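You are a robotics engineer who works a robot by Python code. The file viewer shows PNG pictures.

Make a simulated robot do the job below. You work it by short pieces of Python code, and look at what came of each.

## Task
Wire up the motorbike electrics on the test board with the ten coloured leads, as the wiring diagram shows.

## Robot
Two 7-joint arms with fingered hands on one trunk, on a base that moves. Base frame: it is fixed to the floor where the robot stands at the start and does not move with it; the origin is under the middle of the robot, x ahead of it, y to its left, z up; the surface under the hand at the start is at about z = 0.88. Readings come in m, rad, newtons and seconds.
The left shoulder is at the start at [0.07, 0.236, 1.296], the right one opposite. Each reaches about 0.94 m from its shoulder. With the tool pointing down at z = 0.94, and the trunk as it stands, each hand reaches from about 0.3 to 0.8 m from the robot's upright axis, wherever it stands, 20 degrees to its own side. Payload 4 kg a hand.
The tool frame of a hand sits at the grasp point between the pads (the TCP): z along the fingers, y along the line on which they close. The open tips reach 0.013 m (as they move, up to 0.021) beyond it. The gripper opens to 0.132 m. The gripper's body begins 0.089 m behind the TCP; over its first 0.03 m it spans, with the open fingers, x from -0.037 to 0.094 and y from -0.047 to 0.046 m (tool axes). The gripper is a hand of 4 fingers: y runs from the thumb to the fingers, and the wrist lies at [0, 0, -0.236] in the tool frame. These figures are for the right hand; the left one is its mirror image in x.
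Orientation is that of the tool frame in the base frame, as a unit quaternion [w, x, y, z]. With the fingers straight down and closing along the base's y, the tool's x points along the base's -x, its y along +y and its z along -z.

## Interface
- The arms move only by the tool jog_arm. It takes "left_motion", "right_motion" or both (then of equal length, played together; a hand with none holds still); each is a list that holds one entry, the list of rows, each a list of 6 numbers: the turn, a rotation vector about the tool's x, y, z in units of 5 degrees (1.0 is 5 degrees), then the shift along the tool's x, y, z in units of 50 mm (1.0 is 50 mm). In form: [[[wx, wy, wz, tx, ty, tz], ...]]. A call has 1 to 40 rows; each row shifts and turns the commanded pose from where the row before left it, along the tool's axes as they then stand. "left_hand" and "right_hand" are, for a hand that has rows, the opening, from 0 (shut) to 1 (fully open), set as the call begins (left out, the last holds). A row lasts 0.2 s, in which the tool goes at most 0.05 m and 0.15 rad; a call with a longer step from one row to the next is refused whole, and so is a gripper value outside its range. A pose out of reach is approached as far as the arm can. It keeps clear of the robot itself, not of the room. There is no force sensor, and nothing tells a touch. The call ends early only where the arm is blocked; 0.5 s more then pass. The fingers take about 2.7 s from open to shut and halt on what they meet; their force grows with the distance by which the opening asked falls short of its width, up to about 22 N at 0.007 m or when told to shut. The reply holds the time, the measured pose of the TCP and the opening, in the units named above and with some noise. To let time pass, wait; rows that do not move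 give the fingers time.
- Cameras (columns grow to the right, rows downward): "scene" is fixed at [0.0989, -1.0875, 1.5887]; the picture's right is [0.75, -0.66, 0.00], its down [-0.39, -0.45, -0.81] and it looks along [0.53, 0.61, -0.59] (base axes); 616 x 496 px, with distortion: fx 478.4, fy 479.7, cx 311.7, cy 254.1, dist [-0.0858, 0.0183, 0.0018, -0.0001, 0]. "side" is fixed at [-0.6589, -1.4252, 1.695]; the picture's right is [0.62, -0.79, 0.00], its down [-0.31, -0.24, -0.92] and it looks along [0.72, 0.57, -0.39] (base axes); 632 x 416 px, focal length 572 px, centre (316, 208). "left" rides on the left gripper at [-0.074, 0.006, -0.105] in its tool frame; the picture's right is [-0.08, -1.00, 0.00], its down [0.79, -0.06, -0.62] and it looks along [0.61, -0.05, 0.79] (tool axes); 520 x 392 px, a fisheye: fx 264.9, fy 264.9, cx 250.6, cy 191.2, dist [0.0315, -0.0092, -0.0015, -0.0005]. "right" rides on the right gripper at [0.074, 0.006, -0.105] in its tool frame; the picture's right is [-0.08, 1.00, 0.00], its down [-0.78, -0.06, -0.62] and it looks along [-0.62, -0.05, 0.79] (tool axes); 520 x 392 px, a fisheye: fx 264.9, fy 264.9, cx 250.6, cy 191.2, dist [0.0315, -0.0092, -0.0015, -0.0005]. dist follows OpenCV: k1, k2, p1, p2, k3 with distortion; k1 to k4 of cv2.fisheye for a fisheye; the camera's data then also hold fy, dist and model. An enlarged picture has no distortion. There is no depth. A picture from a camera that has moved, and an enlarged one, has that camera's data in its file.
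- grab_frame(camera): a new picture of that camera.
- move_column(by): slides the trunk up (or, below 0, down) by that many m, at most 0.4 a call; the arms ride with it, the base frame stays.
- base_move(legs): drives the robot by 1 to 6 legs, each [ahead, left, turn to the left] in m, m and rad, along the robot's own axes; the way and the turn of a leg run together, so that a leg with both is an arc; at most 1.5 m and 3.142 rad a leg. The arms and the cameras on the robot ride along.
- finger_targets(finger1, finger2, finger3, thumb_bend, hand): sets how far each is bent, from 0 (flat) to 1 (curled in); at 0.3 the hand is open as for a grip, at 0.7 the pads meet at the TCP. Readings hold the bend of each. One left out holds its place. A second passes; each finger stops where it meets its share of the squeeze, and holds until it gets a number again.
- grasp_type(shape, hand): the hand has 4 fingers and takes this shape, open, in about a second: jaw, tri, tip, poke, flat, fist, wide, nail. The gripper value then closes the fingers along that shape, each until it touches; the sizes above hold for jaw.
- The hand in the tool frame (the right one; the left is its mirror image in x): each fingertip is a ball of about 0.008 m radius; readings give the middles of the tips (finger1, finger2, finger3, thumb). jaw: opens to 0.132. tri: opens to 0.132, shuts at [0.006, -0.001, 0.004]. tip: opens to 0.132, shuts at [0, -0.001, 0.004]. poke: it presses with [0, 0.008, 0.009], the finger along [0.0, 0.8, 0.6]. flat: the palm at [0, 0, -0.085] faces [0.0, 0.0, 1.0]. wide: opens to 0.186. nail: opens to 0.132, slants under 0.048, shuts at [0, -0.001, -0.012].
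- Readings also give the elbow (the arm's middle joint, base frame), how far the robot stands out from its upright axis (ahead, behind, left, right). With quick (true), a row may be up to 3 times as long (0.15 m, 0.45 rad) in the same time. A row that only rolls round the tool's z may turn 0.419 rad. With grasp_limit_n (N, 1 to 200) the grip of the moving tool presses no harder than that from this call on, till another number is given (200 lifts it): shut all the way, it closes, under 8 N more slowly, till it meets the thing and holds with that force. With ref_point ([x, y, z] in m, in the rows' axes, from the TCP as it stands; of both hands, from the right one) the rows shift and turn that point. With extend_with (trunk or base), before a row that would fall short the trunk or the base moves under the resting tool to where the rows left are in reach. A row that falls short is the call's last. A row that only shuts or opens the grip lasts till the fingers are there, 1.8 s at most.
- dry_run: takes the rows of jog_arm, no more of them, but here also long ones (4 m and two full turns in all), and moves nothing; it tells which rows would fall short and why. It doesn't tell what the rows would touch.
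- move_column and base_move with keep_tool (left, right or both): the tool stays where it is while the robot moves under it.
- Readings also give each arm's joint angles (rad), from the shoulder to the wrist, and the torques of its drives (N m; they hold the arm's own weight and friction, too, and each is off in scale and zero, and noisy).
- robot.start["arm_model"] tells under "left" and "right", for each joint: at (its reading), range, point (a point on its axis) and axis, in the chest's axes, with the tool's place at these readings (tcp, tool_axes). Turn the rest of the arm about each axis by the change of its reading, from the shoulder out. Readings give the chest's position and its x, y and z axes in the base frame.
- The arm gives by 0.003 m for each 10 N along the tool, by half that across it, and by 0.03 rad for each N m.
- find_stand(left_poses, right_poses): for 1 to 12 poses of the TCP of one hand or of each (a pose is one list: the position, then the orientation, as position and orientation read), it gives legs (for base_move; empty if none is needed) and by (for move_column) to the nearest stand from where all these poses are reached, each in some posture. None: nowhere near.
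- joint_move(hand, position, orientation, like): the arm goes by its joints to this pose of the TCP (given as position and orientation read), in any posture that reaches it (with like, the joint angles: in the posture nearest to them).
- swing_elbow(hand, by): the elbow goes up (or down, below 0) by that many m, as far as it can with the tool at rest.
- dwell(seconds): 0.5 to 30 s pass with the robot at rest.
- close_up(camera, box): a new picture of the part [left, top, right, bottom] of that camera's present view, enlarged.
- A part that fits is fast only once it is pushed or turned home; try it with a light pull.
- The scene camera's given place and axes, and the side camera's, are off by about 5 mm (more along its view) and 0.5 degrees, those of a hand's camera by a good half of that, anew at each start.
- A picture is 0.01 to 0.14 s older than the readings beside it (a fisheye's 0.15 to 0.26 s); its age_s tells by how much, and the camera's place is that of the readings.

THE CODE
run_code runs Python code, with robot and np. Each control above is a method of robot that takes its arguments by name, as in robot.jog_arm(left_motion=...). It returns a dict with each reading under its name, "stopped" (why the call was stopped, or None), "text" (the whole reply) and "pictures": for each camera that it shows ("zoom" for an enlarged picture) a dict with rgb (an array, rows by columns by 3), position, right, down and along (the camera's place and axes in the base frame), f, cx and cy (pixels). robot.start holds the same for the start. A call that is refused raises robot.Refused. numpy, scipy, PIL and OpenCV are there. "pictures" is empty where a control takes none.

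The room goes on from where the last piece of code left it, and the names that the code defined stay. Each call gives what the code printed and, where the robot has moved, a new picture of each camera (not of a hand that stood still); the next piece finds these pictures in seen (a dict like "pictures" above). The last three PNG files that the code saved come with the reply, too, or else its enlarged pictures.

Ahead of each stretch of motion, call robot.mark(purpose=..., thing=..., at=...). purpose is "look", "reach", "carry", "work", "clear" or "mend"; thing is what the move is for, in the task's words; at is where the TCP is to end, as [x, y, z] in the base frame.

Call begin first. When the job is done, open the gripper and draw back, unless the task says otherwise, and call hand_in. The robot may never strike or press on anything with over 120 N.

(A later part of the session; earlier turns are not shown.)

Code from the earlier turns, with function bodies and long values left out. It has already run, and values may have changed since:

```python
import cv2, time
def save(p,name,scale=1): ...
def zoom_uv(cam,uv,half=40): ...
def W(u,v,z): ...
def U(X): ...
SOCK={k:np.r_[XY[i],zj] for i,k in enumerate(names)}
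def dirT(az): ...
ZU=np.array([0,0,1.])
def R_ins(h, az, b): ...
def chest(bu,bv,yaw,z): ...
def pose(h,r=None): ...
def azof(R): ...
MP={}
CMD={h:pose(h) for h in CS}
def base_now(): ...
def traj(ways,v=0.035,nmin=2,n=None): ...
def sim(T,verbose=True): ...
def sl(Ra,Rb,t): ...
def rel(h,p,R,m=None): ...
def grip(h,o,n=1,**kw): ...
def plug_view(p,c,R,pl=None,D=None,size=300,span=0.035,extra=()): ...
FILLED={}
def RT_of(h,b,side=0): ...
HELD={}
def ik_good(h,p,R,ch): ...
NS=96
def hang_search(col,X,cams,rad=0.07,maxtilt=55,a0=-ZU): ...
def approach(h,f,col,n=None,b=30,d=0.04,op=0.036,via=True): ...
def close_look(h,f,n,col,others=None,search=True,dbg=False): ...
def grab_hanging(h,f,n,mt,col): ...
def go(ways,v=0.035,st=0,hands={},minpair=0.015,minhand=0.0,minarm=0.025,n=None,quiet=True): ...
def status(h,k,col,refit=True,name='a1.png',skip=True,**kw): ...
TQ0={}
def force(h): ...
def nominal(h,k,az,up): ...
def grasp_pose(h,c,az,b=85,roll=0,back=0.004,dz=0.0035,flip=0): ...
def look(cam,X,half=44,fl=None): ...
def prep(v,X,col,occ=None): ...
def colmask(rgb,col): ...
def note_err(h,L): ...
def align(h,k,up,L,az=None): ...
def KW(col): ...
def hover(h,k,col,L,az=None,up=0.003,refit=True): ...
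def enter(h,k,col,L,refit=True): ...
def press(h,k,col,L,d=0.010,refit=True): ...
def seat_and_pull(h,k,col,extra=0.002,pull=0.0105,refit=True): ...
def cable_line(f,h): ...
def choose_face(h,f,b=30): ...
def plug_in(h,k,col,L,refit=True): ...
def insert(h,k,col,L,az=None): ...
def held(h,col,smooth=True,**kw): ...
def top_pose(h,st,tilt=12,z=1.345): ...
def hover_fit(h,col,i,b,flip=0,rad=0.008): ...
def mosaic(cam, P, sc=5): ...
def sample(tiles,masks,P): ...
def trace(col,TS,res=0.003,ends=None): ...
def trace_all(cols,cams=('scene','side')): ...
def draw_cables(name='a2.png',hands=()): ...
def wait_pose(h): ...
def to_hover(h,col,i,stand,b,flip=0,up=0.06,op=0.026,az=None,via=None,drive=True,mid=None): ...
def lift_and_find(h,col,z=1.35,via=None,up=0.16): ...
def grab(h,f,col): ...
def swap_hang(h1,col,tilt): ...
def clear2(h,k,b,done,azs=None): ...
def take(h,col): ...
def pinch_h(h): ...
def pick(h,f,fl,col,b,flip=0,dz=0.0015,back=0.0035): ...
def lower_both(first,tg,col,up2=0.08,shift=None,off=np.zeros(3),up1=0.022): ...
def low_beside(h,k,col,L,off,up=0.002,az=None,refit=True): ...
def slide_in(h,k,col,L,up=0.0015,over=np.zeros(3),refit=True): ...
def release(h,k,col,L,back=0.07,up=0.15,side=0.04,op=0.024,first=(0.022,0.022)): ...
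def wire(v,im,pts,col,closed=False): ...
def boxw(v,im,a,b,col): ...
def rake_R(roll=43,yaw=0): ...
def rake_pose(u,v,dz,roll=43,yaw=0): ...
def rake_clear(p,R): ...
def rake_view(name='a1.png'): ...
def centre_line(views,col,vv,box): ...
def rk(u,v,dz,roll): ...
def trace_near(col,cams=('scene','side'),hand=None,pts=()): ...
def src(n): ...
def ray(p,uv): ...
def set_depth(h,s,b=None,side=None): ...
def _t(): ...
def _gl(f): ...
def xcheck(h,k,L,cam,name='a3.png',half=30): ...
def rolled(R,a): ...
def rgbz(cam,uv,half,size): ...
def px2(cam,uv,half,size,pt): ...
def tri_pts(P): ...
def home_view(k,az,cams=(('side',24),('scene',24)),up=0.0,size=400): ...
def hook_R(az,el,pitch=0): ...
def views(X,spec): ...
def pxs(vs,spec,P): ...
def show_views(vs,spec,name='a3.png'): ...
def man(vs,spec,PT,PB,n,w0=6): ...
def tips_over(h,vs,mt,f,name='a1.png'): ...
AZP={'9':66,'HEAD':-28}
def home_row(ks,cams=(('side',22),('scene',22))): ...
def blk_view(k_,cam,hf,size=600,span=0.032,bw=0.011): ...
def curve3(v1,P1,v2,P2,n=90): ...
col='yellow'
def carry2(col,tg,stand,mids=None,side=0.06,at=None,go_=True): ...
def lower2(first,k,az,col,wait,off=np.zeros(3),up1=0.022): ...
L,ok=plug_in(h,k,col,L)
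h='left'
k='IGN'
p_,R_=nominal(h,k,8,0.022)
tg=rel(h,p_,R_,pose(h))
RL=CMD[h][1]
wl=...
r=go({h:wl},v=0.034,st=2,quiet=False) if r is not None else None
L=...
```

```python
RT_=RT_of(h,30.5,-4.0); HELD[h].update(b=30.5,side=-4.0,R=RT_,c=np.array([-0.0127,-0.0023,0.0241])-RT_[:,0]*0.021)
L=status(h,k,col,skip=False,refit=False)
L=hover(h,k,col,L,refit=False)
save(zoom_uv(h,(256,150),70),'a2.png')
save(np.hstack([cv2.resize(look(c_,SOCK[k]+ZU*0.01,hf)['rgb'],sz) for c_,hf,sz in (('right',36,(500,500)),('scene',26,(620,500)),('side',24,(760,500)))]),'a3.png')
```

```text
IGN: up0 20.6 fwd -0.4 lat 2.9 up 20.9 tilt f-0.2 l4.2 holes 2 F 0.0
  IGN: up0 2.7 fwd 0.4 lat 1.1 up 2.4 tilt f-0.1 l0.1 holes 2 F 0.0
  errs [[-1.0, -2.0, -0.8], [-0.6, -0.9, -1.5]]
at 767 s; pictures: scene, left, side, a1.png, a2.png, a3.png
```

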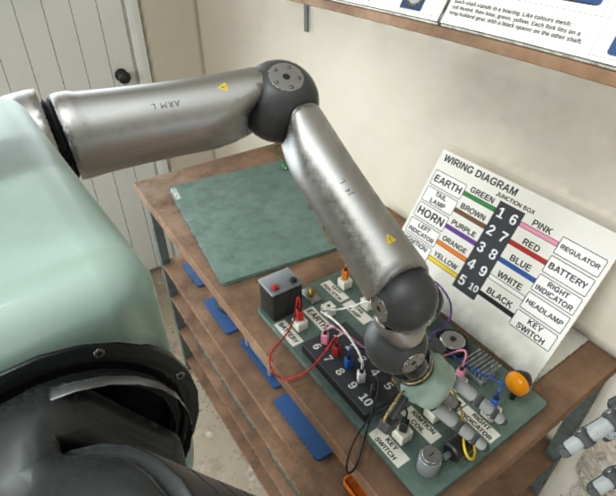

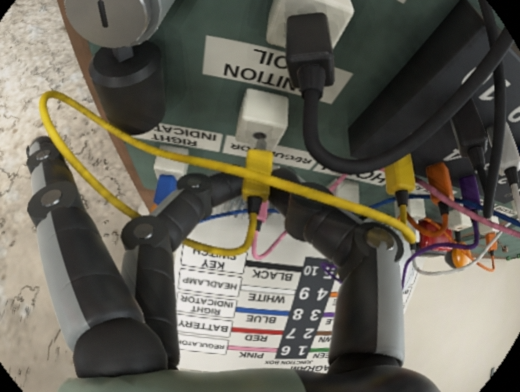

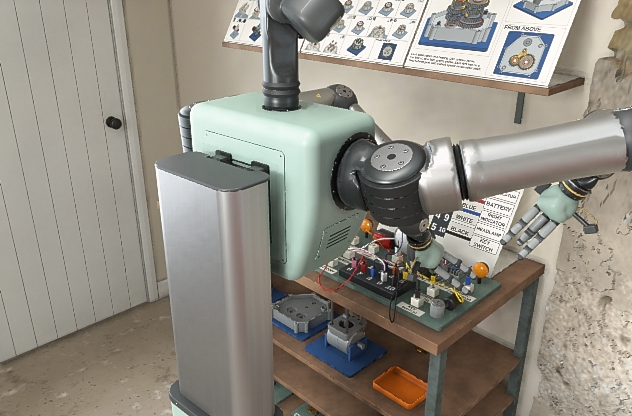

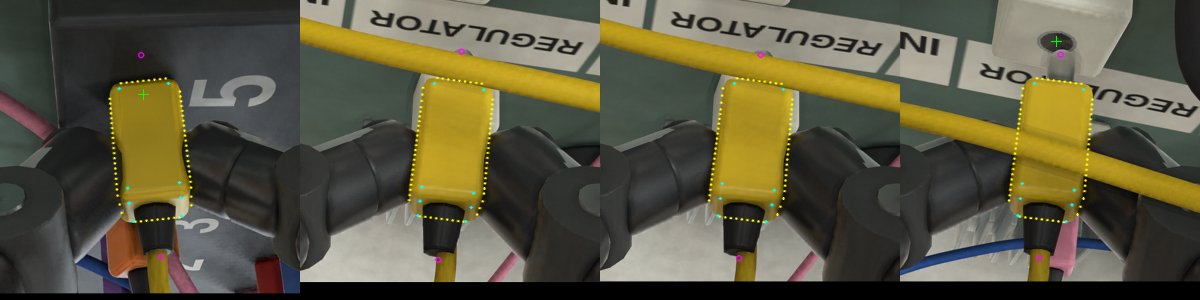

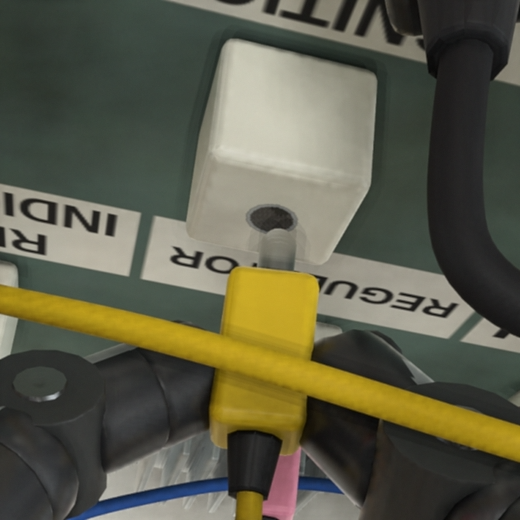

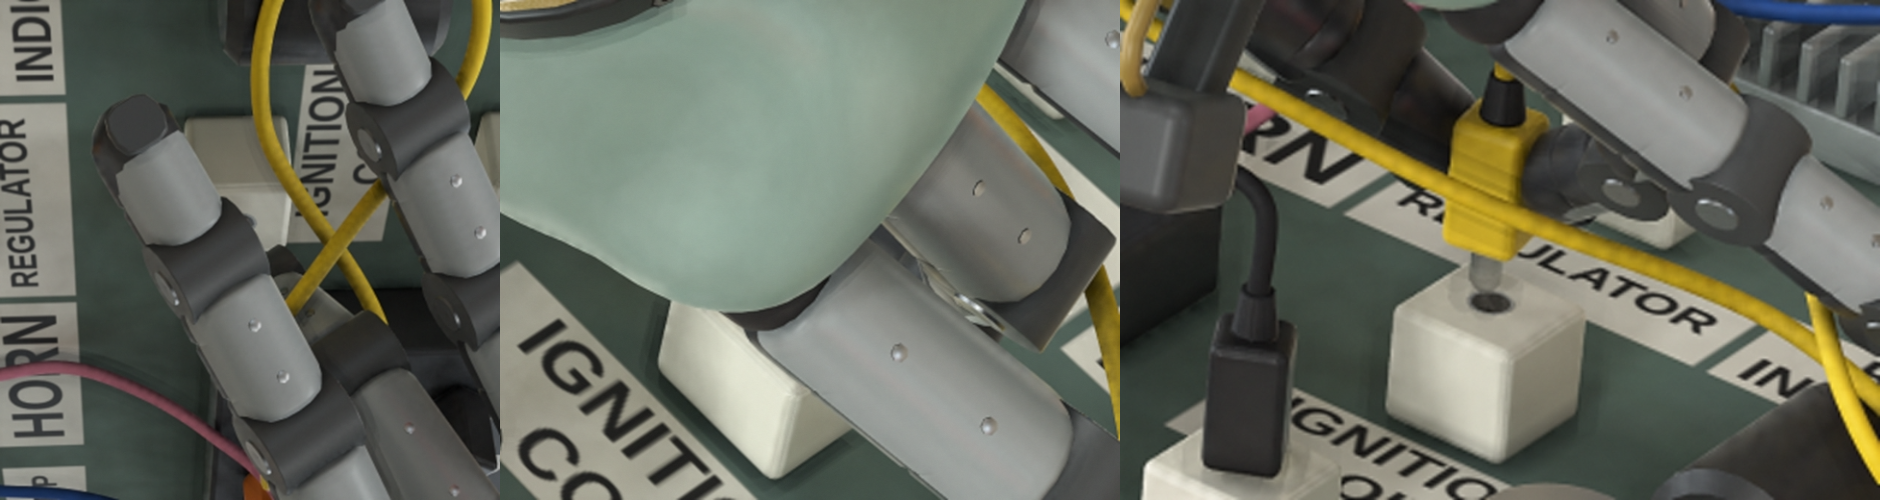

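```python
note_err(h,L); note_err(h,L); AZP['IGN']=8
L=enter(h,k,col,L,refit=False)
if L['up0']<-1.5 and abs(L['lat'])<1.3:
    L=press(h,k,col,L,d=0.0105+max(0,L['up0']+3.0)/1000,refit=False)
    if L['up0']<-8.5: L=seat_and_pull(h,k,col,extra=0.002,pull=0.0100,refit=False)
save(np.hstack([blk_view(k,'side',16),cv2.resize(zoom_uv(h,(256,150),70)['rgb'],(600,600))]),'a2.png')
```

```text
IGN: up0 -4.7 fwd -1.3 lat 0.7 up -3.9 tilt f-0.0 l0.0 holes 0 F 6.6
  IGN: up0 -9.9 fwd 0.2 lat 1.1 up -10.0 tilt f0.3 l-0.1 holes 0 F 13.4
  pressed 18.5
  IGN: up0 -9.2 fwd -1.2 lat 1.0 up -8.4 tilt f-0.1 l0.0 holes 0 F -2.4
at 771 s; pictures: scene, left, side, a1.png, a2.png
```

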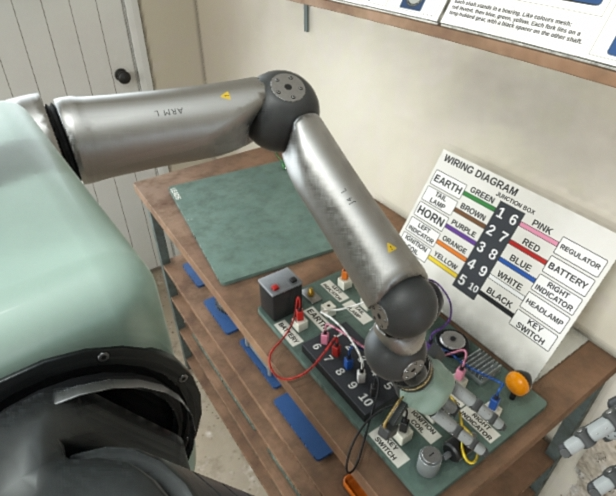

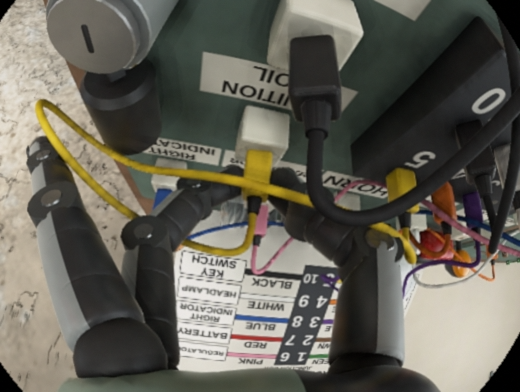

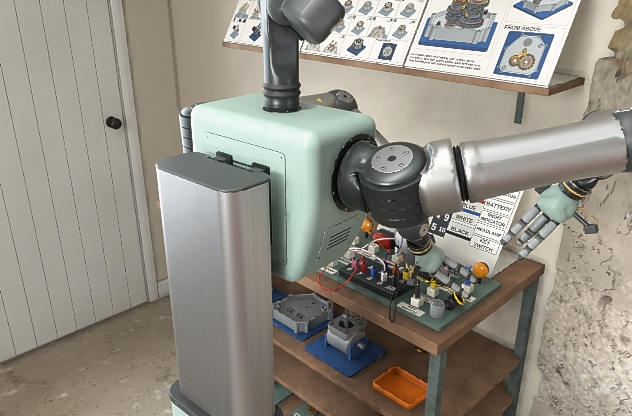

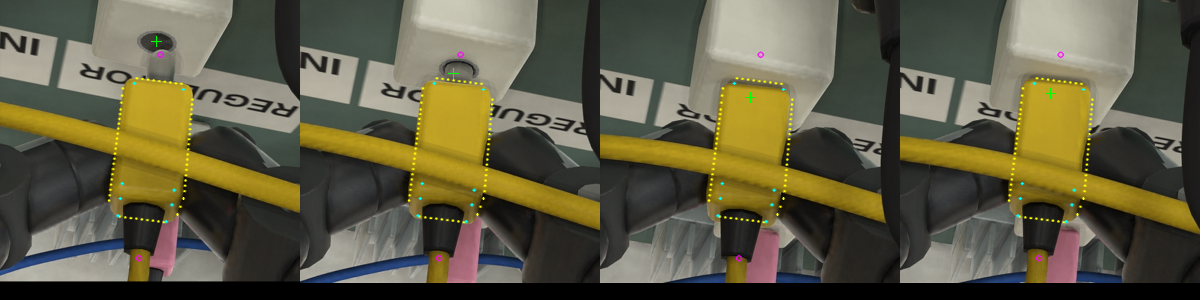

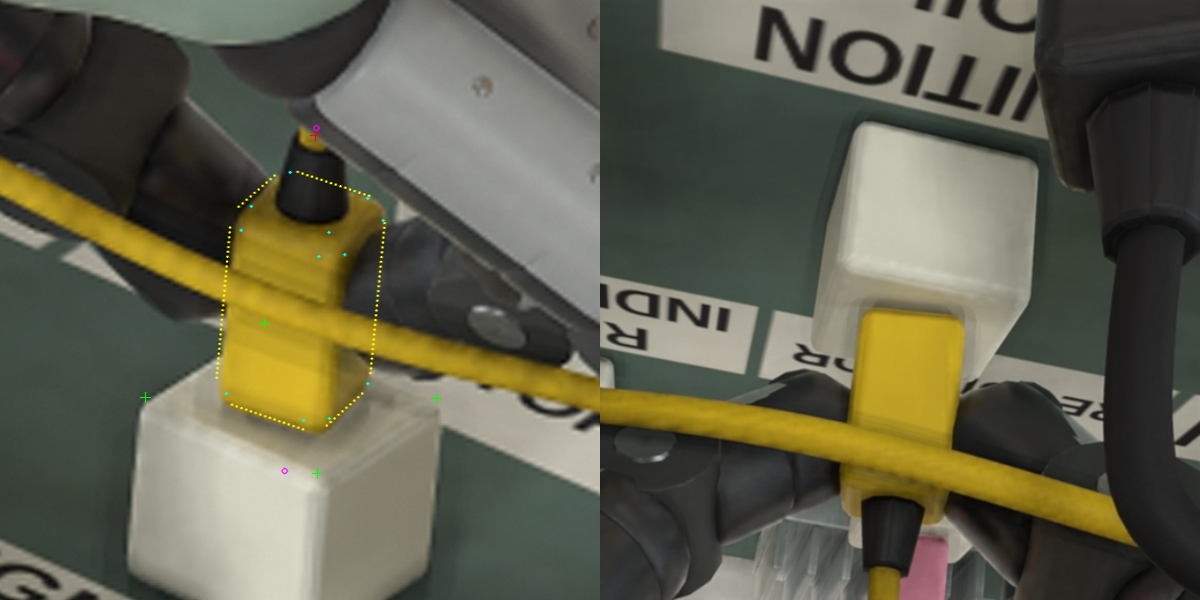

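```python
p,R=CMD[h]; hz=L['hz']; end=W(0.60,-0.62,1.14)
robot.mark(purpose='clear',thing='yellow plug in socket IGNITION COIL',at=[float(x) for x in end])
grip(h,0.022/0.132); FILLED[k]=col; HELD.pop(h,None); TQ0.pop(h,None)
r=go({h:[(p-hz*0.022+ZU*0.038,R),(p-hz*0.035+ZU*0.075,R)]},v=0.022,minhand=-0.004)
save(look('right',W(0.66,-0.78,0.97),80)['rgb'],'a2.png'); save(look('side',W(0.66,-0.78,0.97),45)['rgb'],'a3.png')
```

```text
grip left t 771.8 open 0.0197 [0.05, 0.69, 0.06, 0.65] [-0.0008, 0.0125, 0.0031] [0.0002, -0.0151, 0.0012]
at 774 s; pictures: scene, left, side, a2.png, a3.png
```

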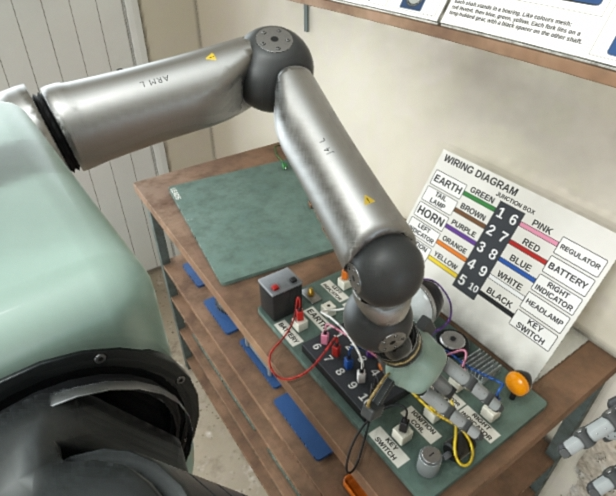

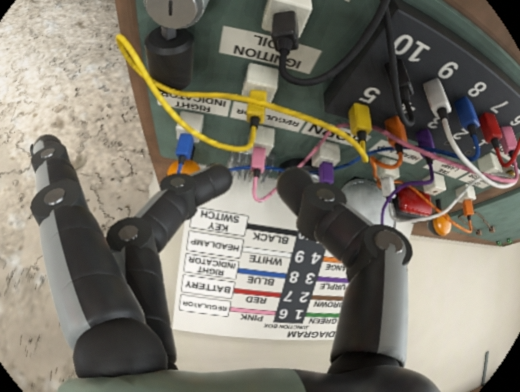

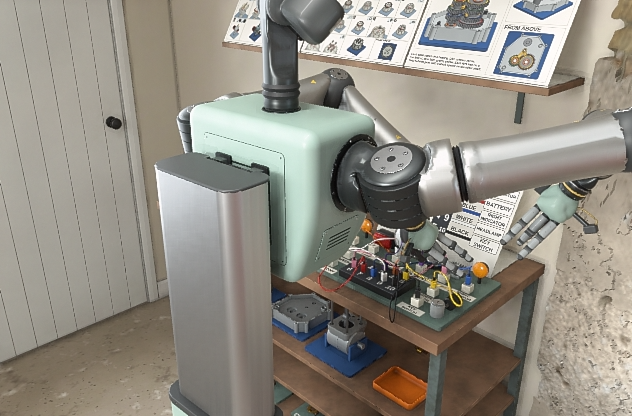

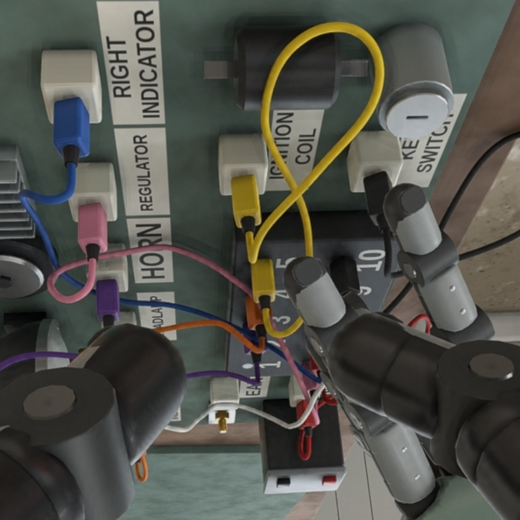

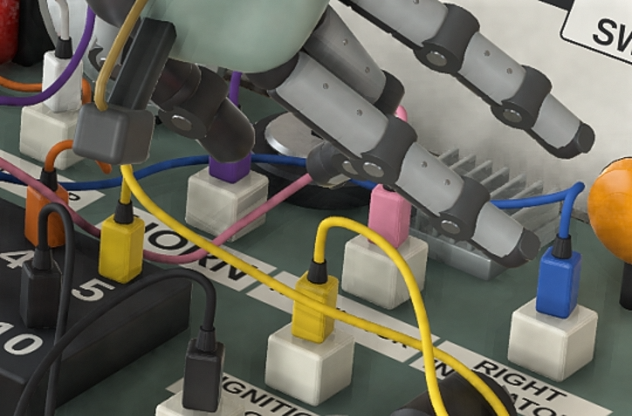

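```python
save(np.hstack([blk_view(k_,'side',16) for k_ in ('IGN','5','KEY')]),'a1.png')
for i in (0,1):
    c_,Rp=MP['brown'][i]; print(i,np.round(U(c_),3),round(azof(Rp)))
    for st_ in ((0.17,-0.19,0),(0.175,-0.25,0),(0.175,-0.30,5),(0.175,-0.12,-12)):
        print('  ',st_,[(b_,round(float(ik_good('left',*grasp_pose('left',c_,azof(Rp),b=b_,flip=0),chest(*st_,1.38))[0]),2)) for b_ in (80,90,98)])
```

```text
0 [ 0.874 -0.101  0.897] 72
   (0.17, -0.19, 0) [(80, 0.04), (90, 0.05), (98, 0.03)]
   (0.175, -0.25, 0) [(80, 0.2), (90, 0.2), (98, 0.17)]
   (0.175, -0.3, 5) [(80, 0.13), (90, 0.1), (98, -0.0)]
   (0.175, -0.12, -12) [(80, 0.07), (90, 0.13), (98, 0.17)]
1 [ 0.912 -0.113  0.897] 71
   (0.17, -0.19, 0) [(80, -1.0), (90, -1.0), (98, -1.0)]
   (0.175, -0.25, 0) [(80, -1.0), (90, -1.0), (98, -1.0)]
   (0.175, -0.3, 5) [(80, -1.0), (90, -1.0), (98, -1.0)]
   (0.175, -0.12, -12) [(80, -1.0), (90, -1.0), (98, -1.0)]
at 774 s; pictures: a1.png
```

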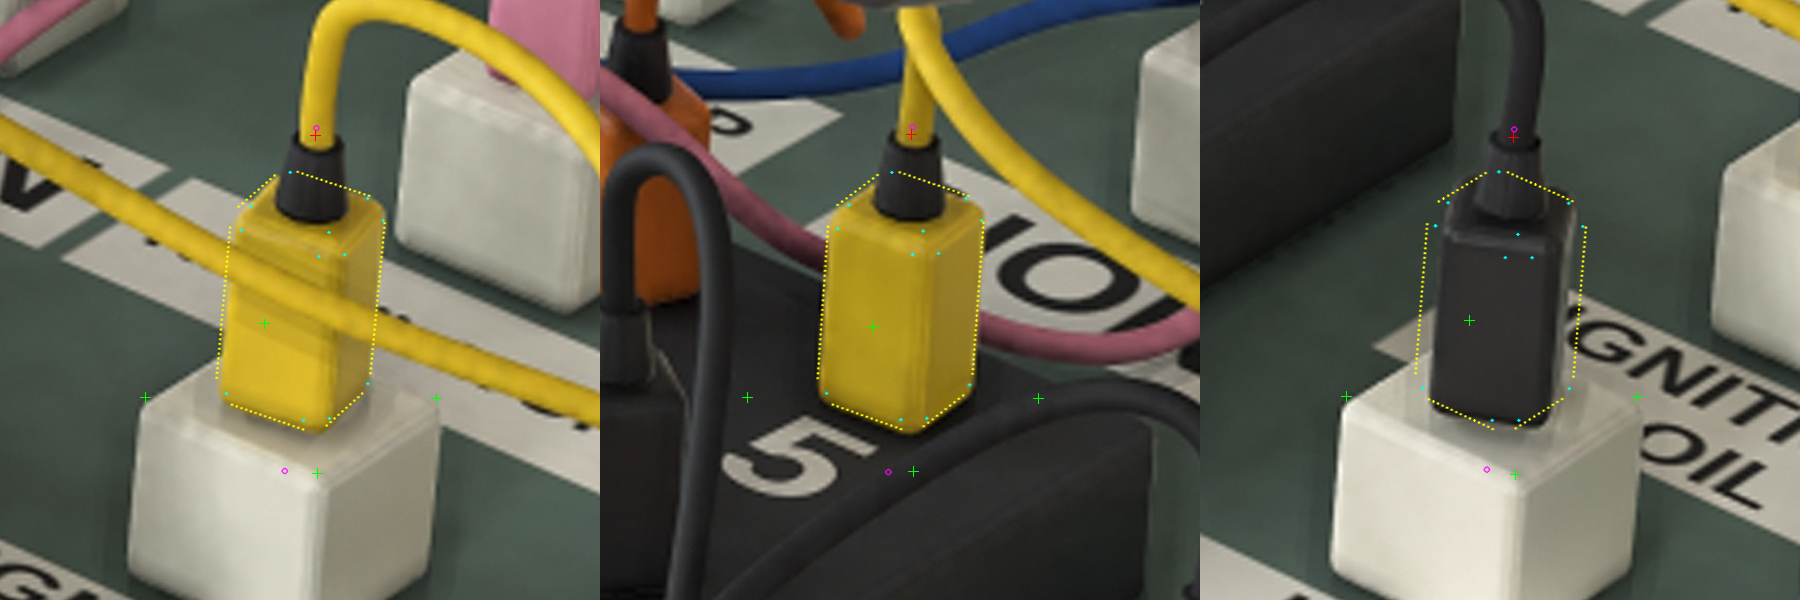

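```python
h='left'; col='brown'
r=go({h:[(CMD[h][0]+W(-0.005,0.02,0.07),sl(CMD[h][1],R_ins(h,-40,20),0.2)),(W(0.63,-0.60,1.15),R_ins(h,-40,20))]},v=0.035)
if r is not None:
    r=to_hover(h,col,0,(0.172,-0.25,0),90,mid=(0.12,-0.50,1))
    if r is not None: f,fl=hover_fit(h,col,0,90)
```

```text
drive clearance 0.091 max base u 0.172
base [ 0.168 -0.247  0.331] None t 780.5
 wait {'d': 0.14, 'az': 45} 0.127
 sim left jm,arm,hand,err [0.23  0.023 0.062 0.   ] [ 1.54 -0.05 -2.34  0.49 -1.11  0.63 -1.18]
 sim right jm,arm,hand,err [0.211 0.095 0.096 0.   ] [ 1.53  0.76 -1.67  2.3  -1.06 -0.45  0.63]
 sim rows 17 pair 0.199
 NOT CLEAR {'left': array([0.23 , 0.023, 0.062, 0.   ]), 'right': array([0.211, 0.095, 0.096, 0.   ])} 0.199
at 780 s; pictures: scene, right, left, side
```

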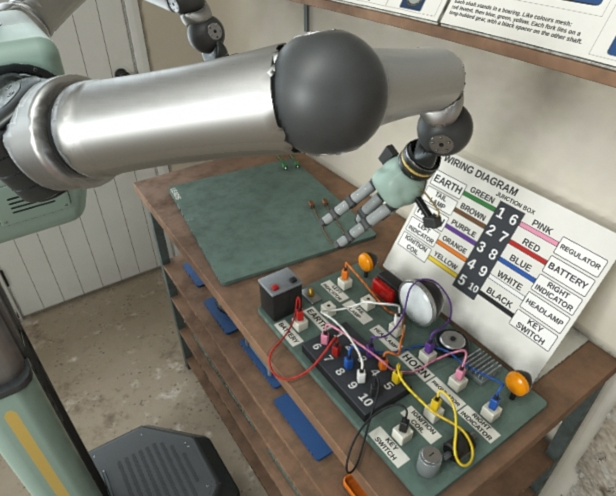

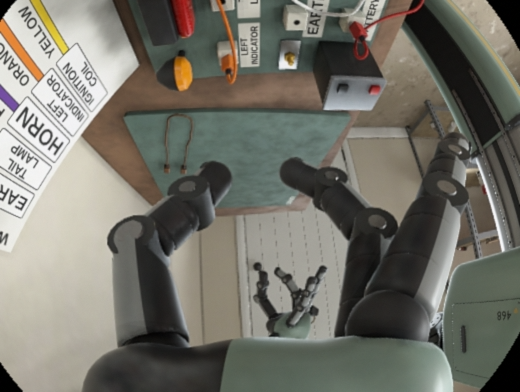

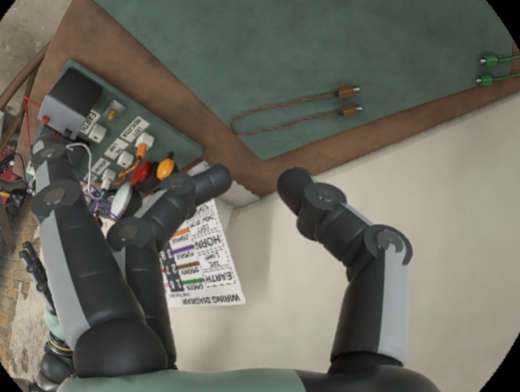

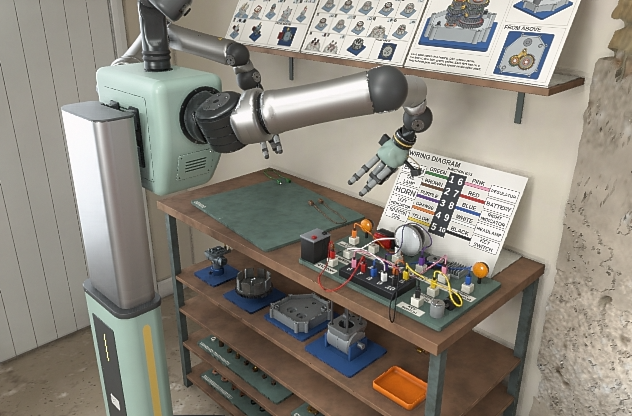

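```python
c_,Rp=MP[col][0]; pg,Rg=grasp_pose(h,c_,azof(Rp),b=90); p,R=CMD[h]
r=to_hover(h,col,0,None,90,drive=False,via=(W(0.80,-0.10,1.015),sl(R,Rg,0.75)))
if r is not None: f,fl=hover_fit(h,col,0,90)
```

```text
wait {'d': 0.14, 'az': 45} 0.127
 sim left jm,arm,hand,err [0.23  0.067 0.069 0.   ] [ 1.54 -0.05 -2.34  0.49 -1.11  0.63 -1.18]
 sim right jm,arm,hand,err [0.211 0.096 0.096 0.   ] [ 1.53  0.76 -1.67  2.3  -1.06 -0.45  0.63]
 sim rows 16 pair 0.198
 ran left t 784.5 err [ 0.2 -0.7  0.9] 0.23 open 0.0273 q [ 1.58  0.   -2.33  0.62 -1.07  0.6  -1.11]
 ran right t 784.5 err [-1.3 -0.3 -1.1] 0.25 open 0.0349 q [ 1.79  0.71 -1.98  2.33 -0.86 -0.42  0.69]
 flat [ 0.8707 -0.1012  0.8964] az 72.1 pitch 1.5 [0.15] [0.77]
at 784 s; pictures: scene, right, left, side, a1.png
```

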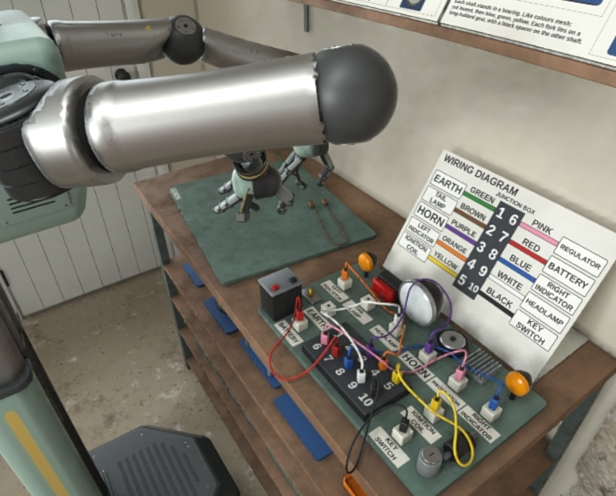

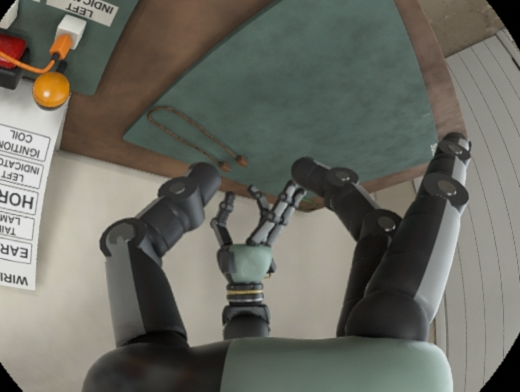

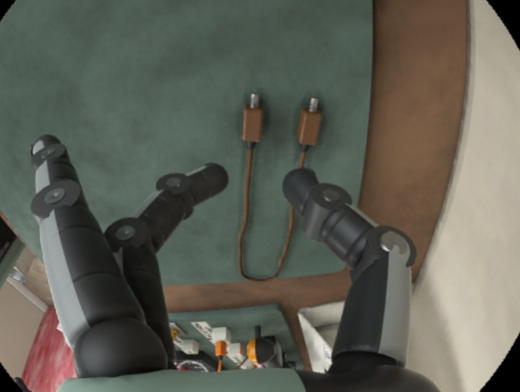

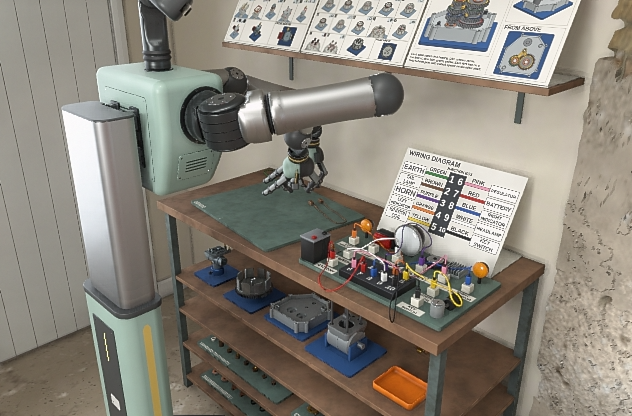

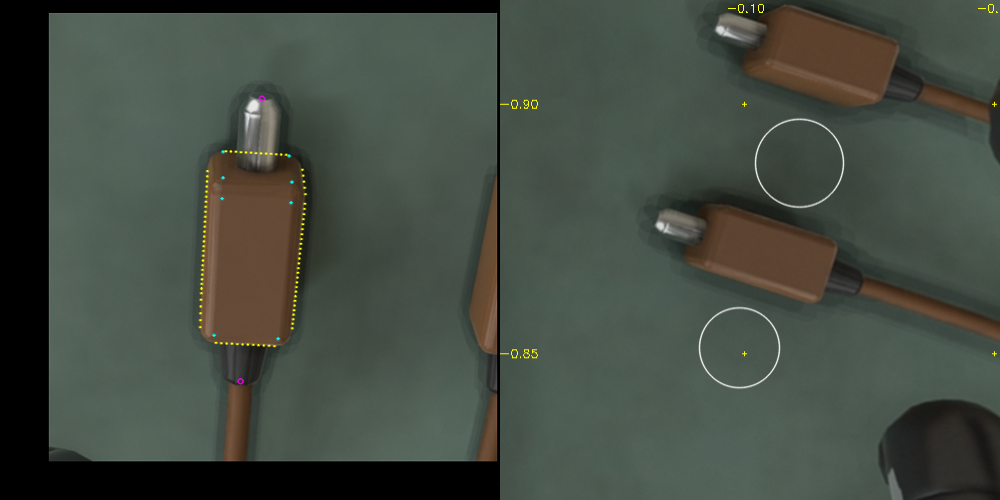

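```python
ok=pick(h,f,fl,col,90); print(ok)
if ok:
    p,R=CMD[h]; top=top_pose(h,base_now(),12,1.35)
    via=[(W(0.83,-0.105,0.975),R),(W(0.745,-0.125,1.09),sl(R,top[1],0.3))]
    T=traj({h:via+[top]},v=0.035); rep,pair=sim(T)
    if rep[h][1]>0.04 and pair>0.025: f=lift_and_find(h,col,z=1.35,via=via)
```

```text
ran left t 786.5 err [ 0.2 -2.5  1.7] 0.47 open 0.0218 q [ 1.42 -0.1  -2.49  0.41 -0.95  0.71 -1.07]
 pinch in plug axes [-2.9  0.5  2.5] [0.1] [0.09] tq [24.37, -1.16, 3.4, -2.98, 0.5, -0.34, -0.13]
  height 2.2
 grip left t 787.2 open 0.0095 [0.04, 0.67, 0.01, 0.67] [-0.0003, 0.0129, 0.0059] [0.0002, -0.0152, 0.0039]
True
 sim left jm,arm,hand,err [0.1   0.061 0.013 0.   ] [ 2.46  0.44 -1.98  1.72 -1.23  0.71  0.45]
 sim rows 19 pair 0.085
 sim left jm,arm,hand,err [0.1   0.061 0.013 0.   ] [ 2.46  0.44 -1.98  1.72 -1.23  0.71  0.45]
 sim rows 19 pair 0.085
 dry: every row is in reach
 ran left t 792.1 err [-1.4 -1.4 -1.1] 0.16 open 0.0092 q [ 2.46  0.44 -1.96  1.72 -1.25  0.7   0.45]
left 795.4 0.0093 tip [0.27, 0.68, 0.27, 0.67] [[-0.0224, 0.0769, 0.0036], [0.0003, 0.011, 0.0049], [0.0228, 0.0788, 0.0041], [0.0003, -0.0133, 0.0033]]
 none in left
 cands [(171, 12, 43), (191, 14, 46), (202, 13, 44), (304, 23, 46)]
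 hang [ 0.722  -0.217   0.9674] ['scene', 'side', 'right'] [0.17, 0.34, 0.32] tilt 12.2 toward -158 n az 42.9
at 797 s; pictures: scene, left, side, a1.png
```

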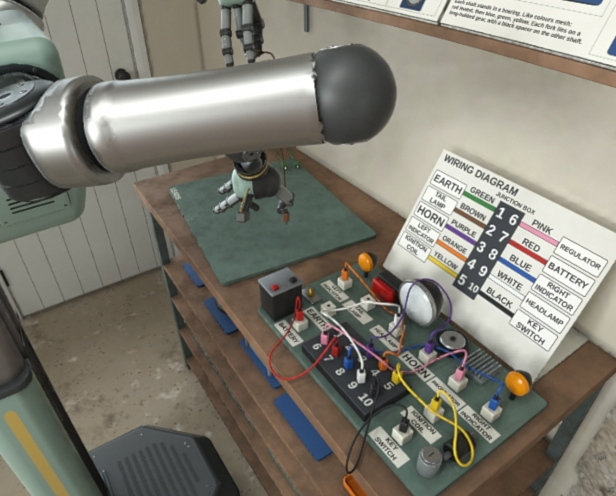

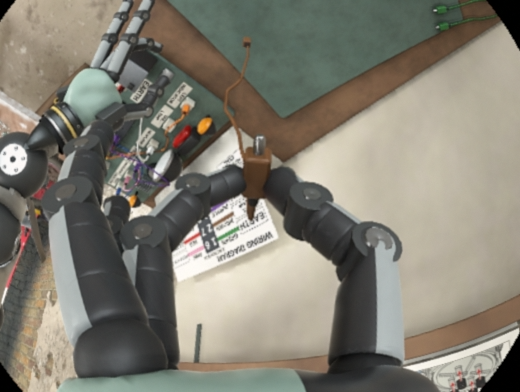

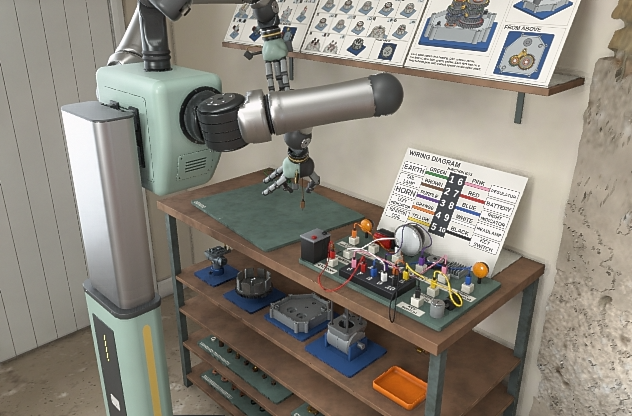

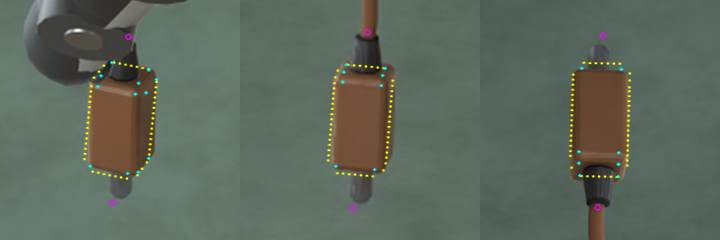

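```python
spec=(('right',32,(500,500)),('scene',22,(620,500)),('side',22,(760,500))); vs=views(f['c'],spec); show_views(vs,spec); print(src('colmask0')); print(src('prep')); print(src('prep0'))
```

```text
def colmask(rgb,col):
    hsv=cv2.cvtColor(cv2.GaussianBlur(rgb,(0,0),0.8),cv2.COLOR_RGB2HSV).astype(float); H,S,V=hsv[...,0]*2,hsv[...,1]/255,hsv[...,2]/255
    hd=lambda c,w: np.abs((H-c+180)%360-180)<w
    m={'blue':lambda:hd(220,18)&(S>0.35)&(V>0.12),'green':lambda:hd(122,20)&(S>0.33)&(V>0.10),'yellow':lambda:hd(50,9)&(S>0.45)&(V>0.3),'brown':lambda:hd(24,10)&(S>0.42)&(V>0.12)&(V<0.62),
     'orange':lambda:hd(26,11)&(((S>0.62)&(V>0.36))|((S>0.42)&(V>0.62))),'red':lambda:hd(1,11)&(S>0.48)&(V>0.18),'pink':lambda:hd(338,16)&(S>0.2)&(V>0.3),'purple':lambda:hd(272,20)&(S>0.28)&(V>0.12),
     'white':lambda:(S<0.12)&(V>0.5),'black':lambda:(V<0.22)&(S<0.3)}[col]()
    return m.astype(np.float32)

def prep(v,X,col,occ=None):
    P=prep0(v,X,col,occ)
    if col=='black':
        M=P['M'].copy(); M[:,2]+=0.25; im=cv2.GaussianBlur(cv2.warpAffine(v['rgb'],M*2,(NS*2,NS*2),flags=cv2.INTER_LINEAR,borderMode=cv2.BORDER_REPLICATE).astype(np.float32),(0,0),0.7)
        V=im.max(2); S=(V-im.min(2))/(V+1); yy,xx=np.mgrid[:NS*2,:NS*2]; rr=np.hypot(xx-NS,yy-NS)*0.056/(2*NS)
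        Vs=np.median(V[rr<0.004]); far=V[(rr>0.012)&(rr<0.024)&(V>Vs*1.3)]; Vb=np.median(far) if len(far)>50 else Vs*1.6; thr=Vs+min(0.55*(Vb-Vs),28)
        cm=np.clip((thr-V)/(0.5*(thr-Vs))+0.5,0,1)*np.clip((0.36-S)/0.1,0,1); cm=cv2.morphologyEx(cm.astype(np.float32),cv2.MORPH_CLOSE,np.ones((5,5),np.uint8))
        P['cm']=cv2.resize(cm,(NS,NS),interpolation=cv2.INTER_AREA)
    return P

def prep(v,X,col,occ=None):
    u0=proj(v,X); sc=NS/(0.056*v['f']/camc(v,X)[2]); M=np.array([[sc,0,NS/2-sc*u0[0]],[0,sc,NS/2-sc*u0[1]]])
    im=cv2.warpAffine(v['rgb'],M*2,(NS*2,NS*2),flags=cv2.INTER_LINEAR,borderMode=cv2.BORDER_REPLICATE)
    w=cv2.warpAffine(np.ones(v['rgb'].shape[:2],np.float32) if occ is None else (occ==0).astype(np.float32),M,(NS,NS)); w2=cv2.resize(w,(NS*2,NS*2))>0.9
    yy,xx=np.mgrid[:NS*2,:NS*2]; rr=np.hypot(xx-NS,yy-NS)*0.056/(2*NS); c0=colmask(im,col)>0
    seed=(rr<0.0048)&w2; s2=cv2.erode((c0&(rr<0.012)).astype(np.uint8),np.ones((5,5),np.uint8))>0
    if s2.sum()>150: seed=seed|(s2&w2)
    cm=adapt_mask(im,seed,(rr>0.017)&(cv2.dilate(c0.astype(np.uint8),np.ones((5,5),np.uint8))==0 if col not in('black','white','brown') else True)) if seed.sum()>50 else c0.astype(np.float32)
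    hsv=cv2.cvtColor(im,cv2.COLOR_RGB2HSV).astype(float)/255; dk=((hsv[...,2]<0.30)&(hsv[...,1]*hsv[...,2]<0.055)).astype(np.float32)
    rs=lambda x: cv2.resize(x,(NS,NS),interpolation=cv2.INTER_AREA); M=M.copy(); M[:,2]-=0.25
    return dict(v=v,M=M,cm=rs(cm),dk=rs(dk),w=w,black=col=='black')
at 798 s; pictures: a3.png
```

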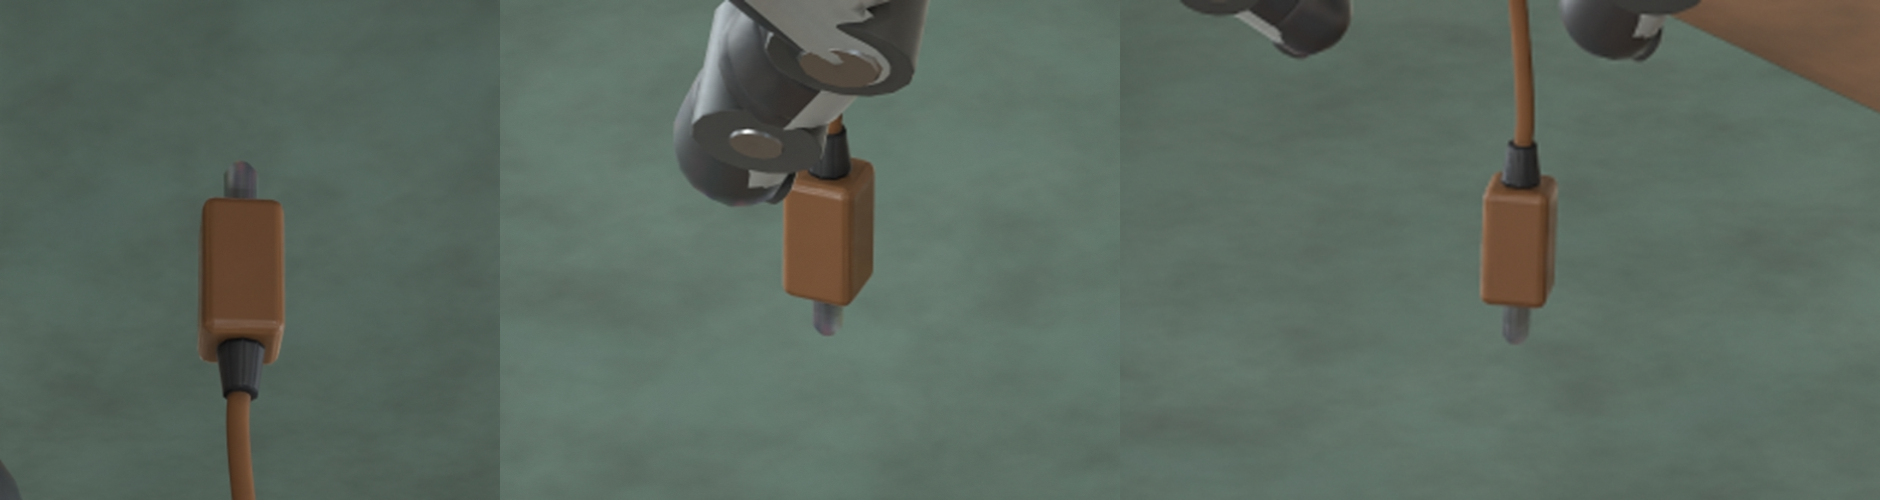

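```python
zl=look('left',f['c'],22); 
fm=man(vs,spec,[(240,163),(827,333),(1516,342)],[(239,394),(836,128),(1523,143)],-dirT(40),w0=1)
ims=[]
for ff in (f,fm): ims.append(np.hstack([plug_view(v,ff['c'],ff['R'],size=360,span=0.026) for v in vs+[zl]]))
save(np.vstack(ims),'a1.png')
```

```text
c [ 0.7306 -0.2118  0.9671] axis [-0.119 -0.056 -0.991] len 0.0397 [0.4 0.4 0.1] [0.4 0.2 0.4]
at 798 s; pictures: a1.png
```

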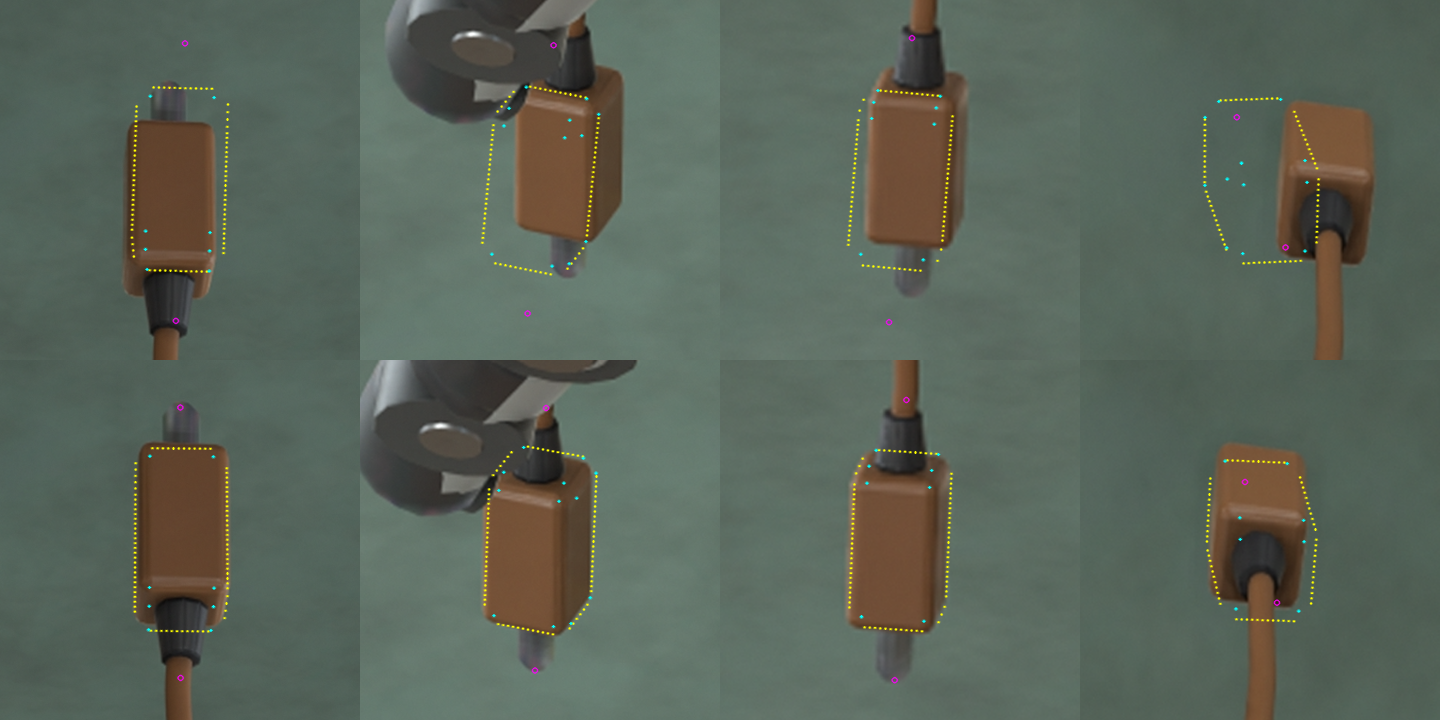

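```python
f=hang_search(col,fm['c'],['scene','side','left','right'],rad=0.016)
```

```text
none in left
 cands [(196, 13, 44), (214, 15, 45), (225, 14, 44), (263, 18, 46)]
 hang [ 0.729  -0.2121  0.9659] ['scene', 'side', 'right'] [0.4, 0.49, 0.63] tilt 12.5 toward -159 n az 44.1
at 798 s; pictures: a1.png
```

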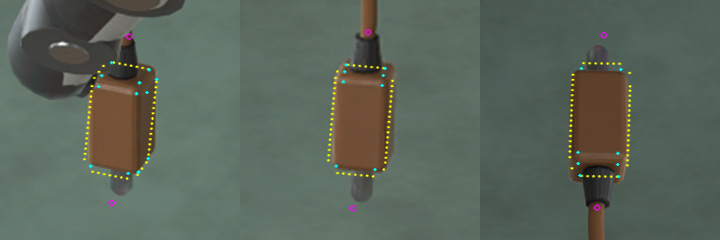

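```python
prep1=prep; colmask1=colmask
def brown_m(im):
    g=cv2.GaussianBlur(im.astype(np.float32),(0,0),0.7); return np.clip(((g[...,0]-g[...,1])/(g[...,0]+g[...,1]+10)-0.045)/0.07+0.5,0,1).astype(np.float32)
def colmask(rgb,col): return (brown_m(rgb)>0.9).astype(np.float32) if col=='brown' else colmask1(rgb,col)
def prep(v,X,col,occ=None):
    P=prep1(v,X,col,occ)
    if col=='brown':
        M=P['M'].copy(); M[:,2]+=0.25; im=cv2.warpAffine(v['rgb'],M*2,(NS*2,NS*2),flags=cv2.INTER_LINEAR,borderMode=cv2.BORDER_REPLICATE); m=brown_m(im)
        yy,xx=np.mgrid[:NS*2,:NS*2]; rr=np.hypot(xx-NS,yy-NS)*0.056/(2*NS)
        if m[(rr>0.017)&(rr<0.026)].mean()<0.16: P['cm']=cv2.resize(m,(NS,NS),interpolation=cv2.INTER_AREA); P['dk']=P['dk']*(1-P['cm'])
    return P
f=hang_search(col,fm['c'],['scene','side','left','right'],rad=0.016)
```

```text
cands [(122, 3, 40), (170, 4, 42), (180, 4, 41), (295, 7, 40)]
 hang [ 0.7299 -0.2115  0.9669] ['scene', 'side', 'left', 'right'] [0.31, 0.26, 1.01, 0.58] tilt 2.8 toward 150 n az 39.8
at 798 s; pictures: a1.png
```

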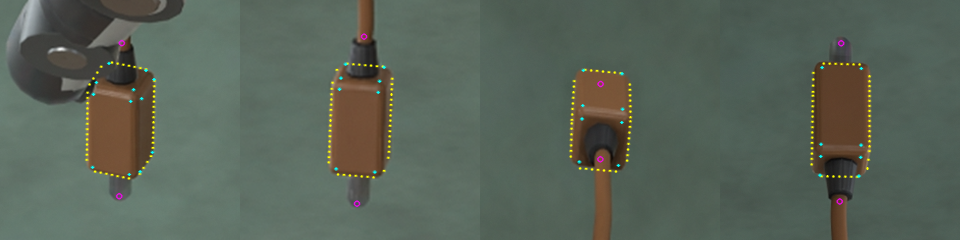

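```python
h='right'; n=approach(h,f,col)
if n is not None: f2,mt=close_look(h,f,n,col); print(np.round(U(f2['c']-f['c'])*1000,1))
```

```text
faces [(0.22, 40, 0.55, 0.093, 0.078, 0.003), (0.04, 130, 0.37, 0.113, 0.079, 0.012), (-1.25, -50, 0.04, 0.111, 0.079, -0.008)]
 sim right jm,arm,hand,err [0.238 0.17  0.074 0.   ] [ 1.28  0.51 -1.62  1.88 -0.97 -0.54  0.47]
 sim rows 8 pair 0.107
 dry: every row is in reach
 ran right t 800.0 err [-1.4 -0.2 -1.2] 0.21 open 0.0349 q [ 1.58  0.44 -1.99  1.92 -0.74 -0.43  0.64]
 hang [ 0.733  -0.2095  0.9679] ['right', 'scene', 'side', 'left'] [185.1 181.4 181.4 183. ] tilt 2.9 toward 157 n az 41.0
 depth 182.8 sd 1.3
[3.2 2.  1. ]
at 801 s; pictures: scene, right, side, a1.png
```

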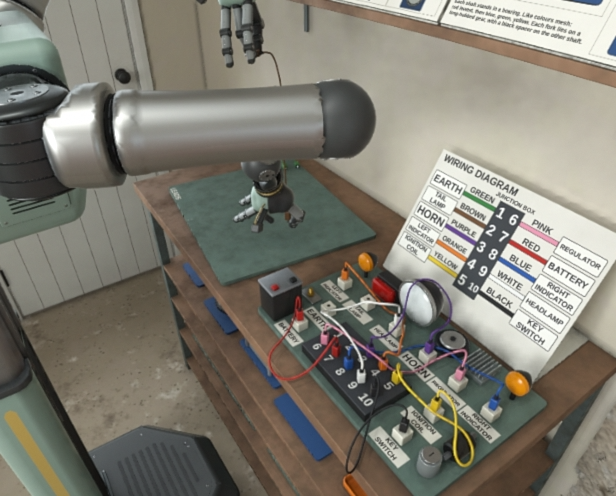

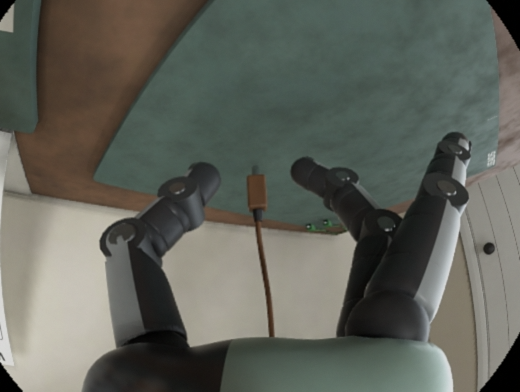

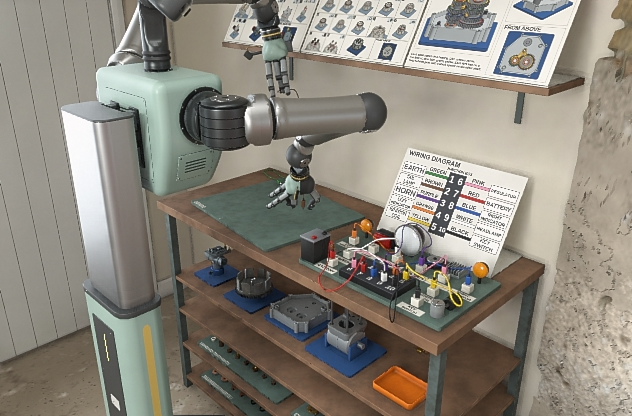

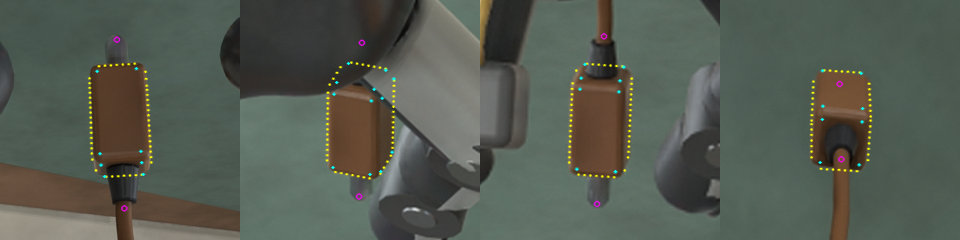

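```python
ok=grab_hanging(h,f2,n,mt,col); print(ok)
```

```text
dry: every row is in reach
 ran right t 802.4 err [-1.1 -0.3  1.3] 0.21 open 0.0261 q [ 1.57  0.35 -1.97  1.76 -0.74 -0.34  0.6 ]
 hang [ 0.7334 -0.2099  0.969 ] ['right', 'scene', 'side', 'left'] [142.  138.5 143.1 140.2] tilt 2.9 toward 157 n az 41.0
 depth 140.0 sd 1.6
 pinch in plug axes [-5.1 -1.1 -1.8] by last look [-6.3 -0.7 -1.8]
 grip right t 804.0 open 0.0095 [0.06, 0.69, 0.06, 0.67] [-0.0001, 0.0109, 0.0046] [-0.0007, -0.0143, 0.0029]
 held right b 29.1 side -0.8 pinch [-5.9 -0.3 -1.1] tip [14.1 -1.6 27.5] dd 1.0 q [4.5, 5.5, 2.5] 0.6 0.9
True
at 804 s; pictures: scene, right, side, a1.png, a2.png
```

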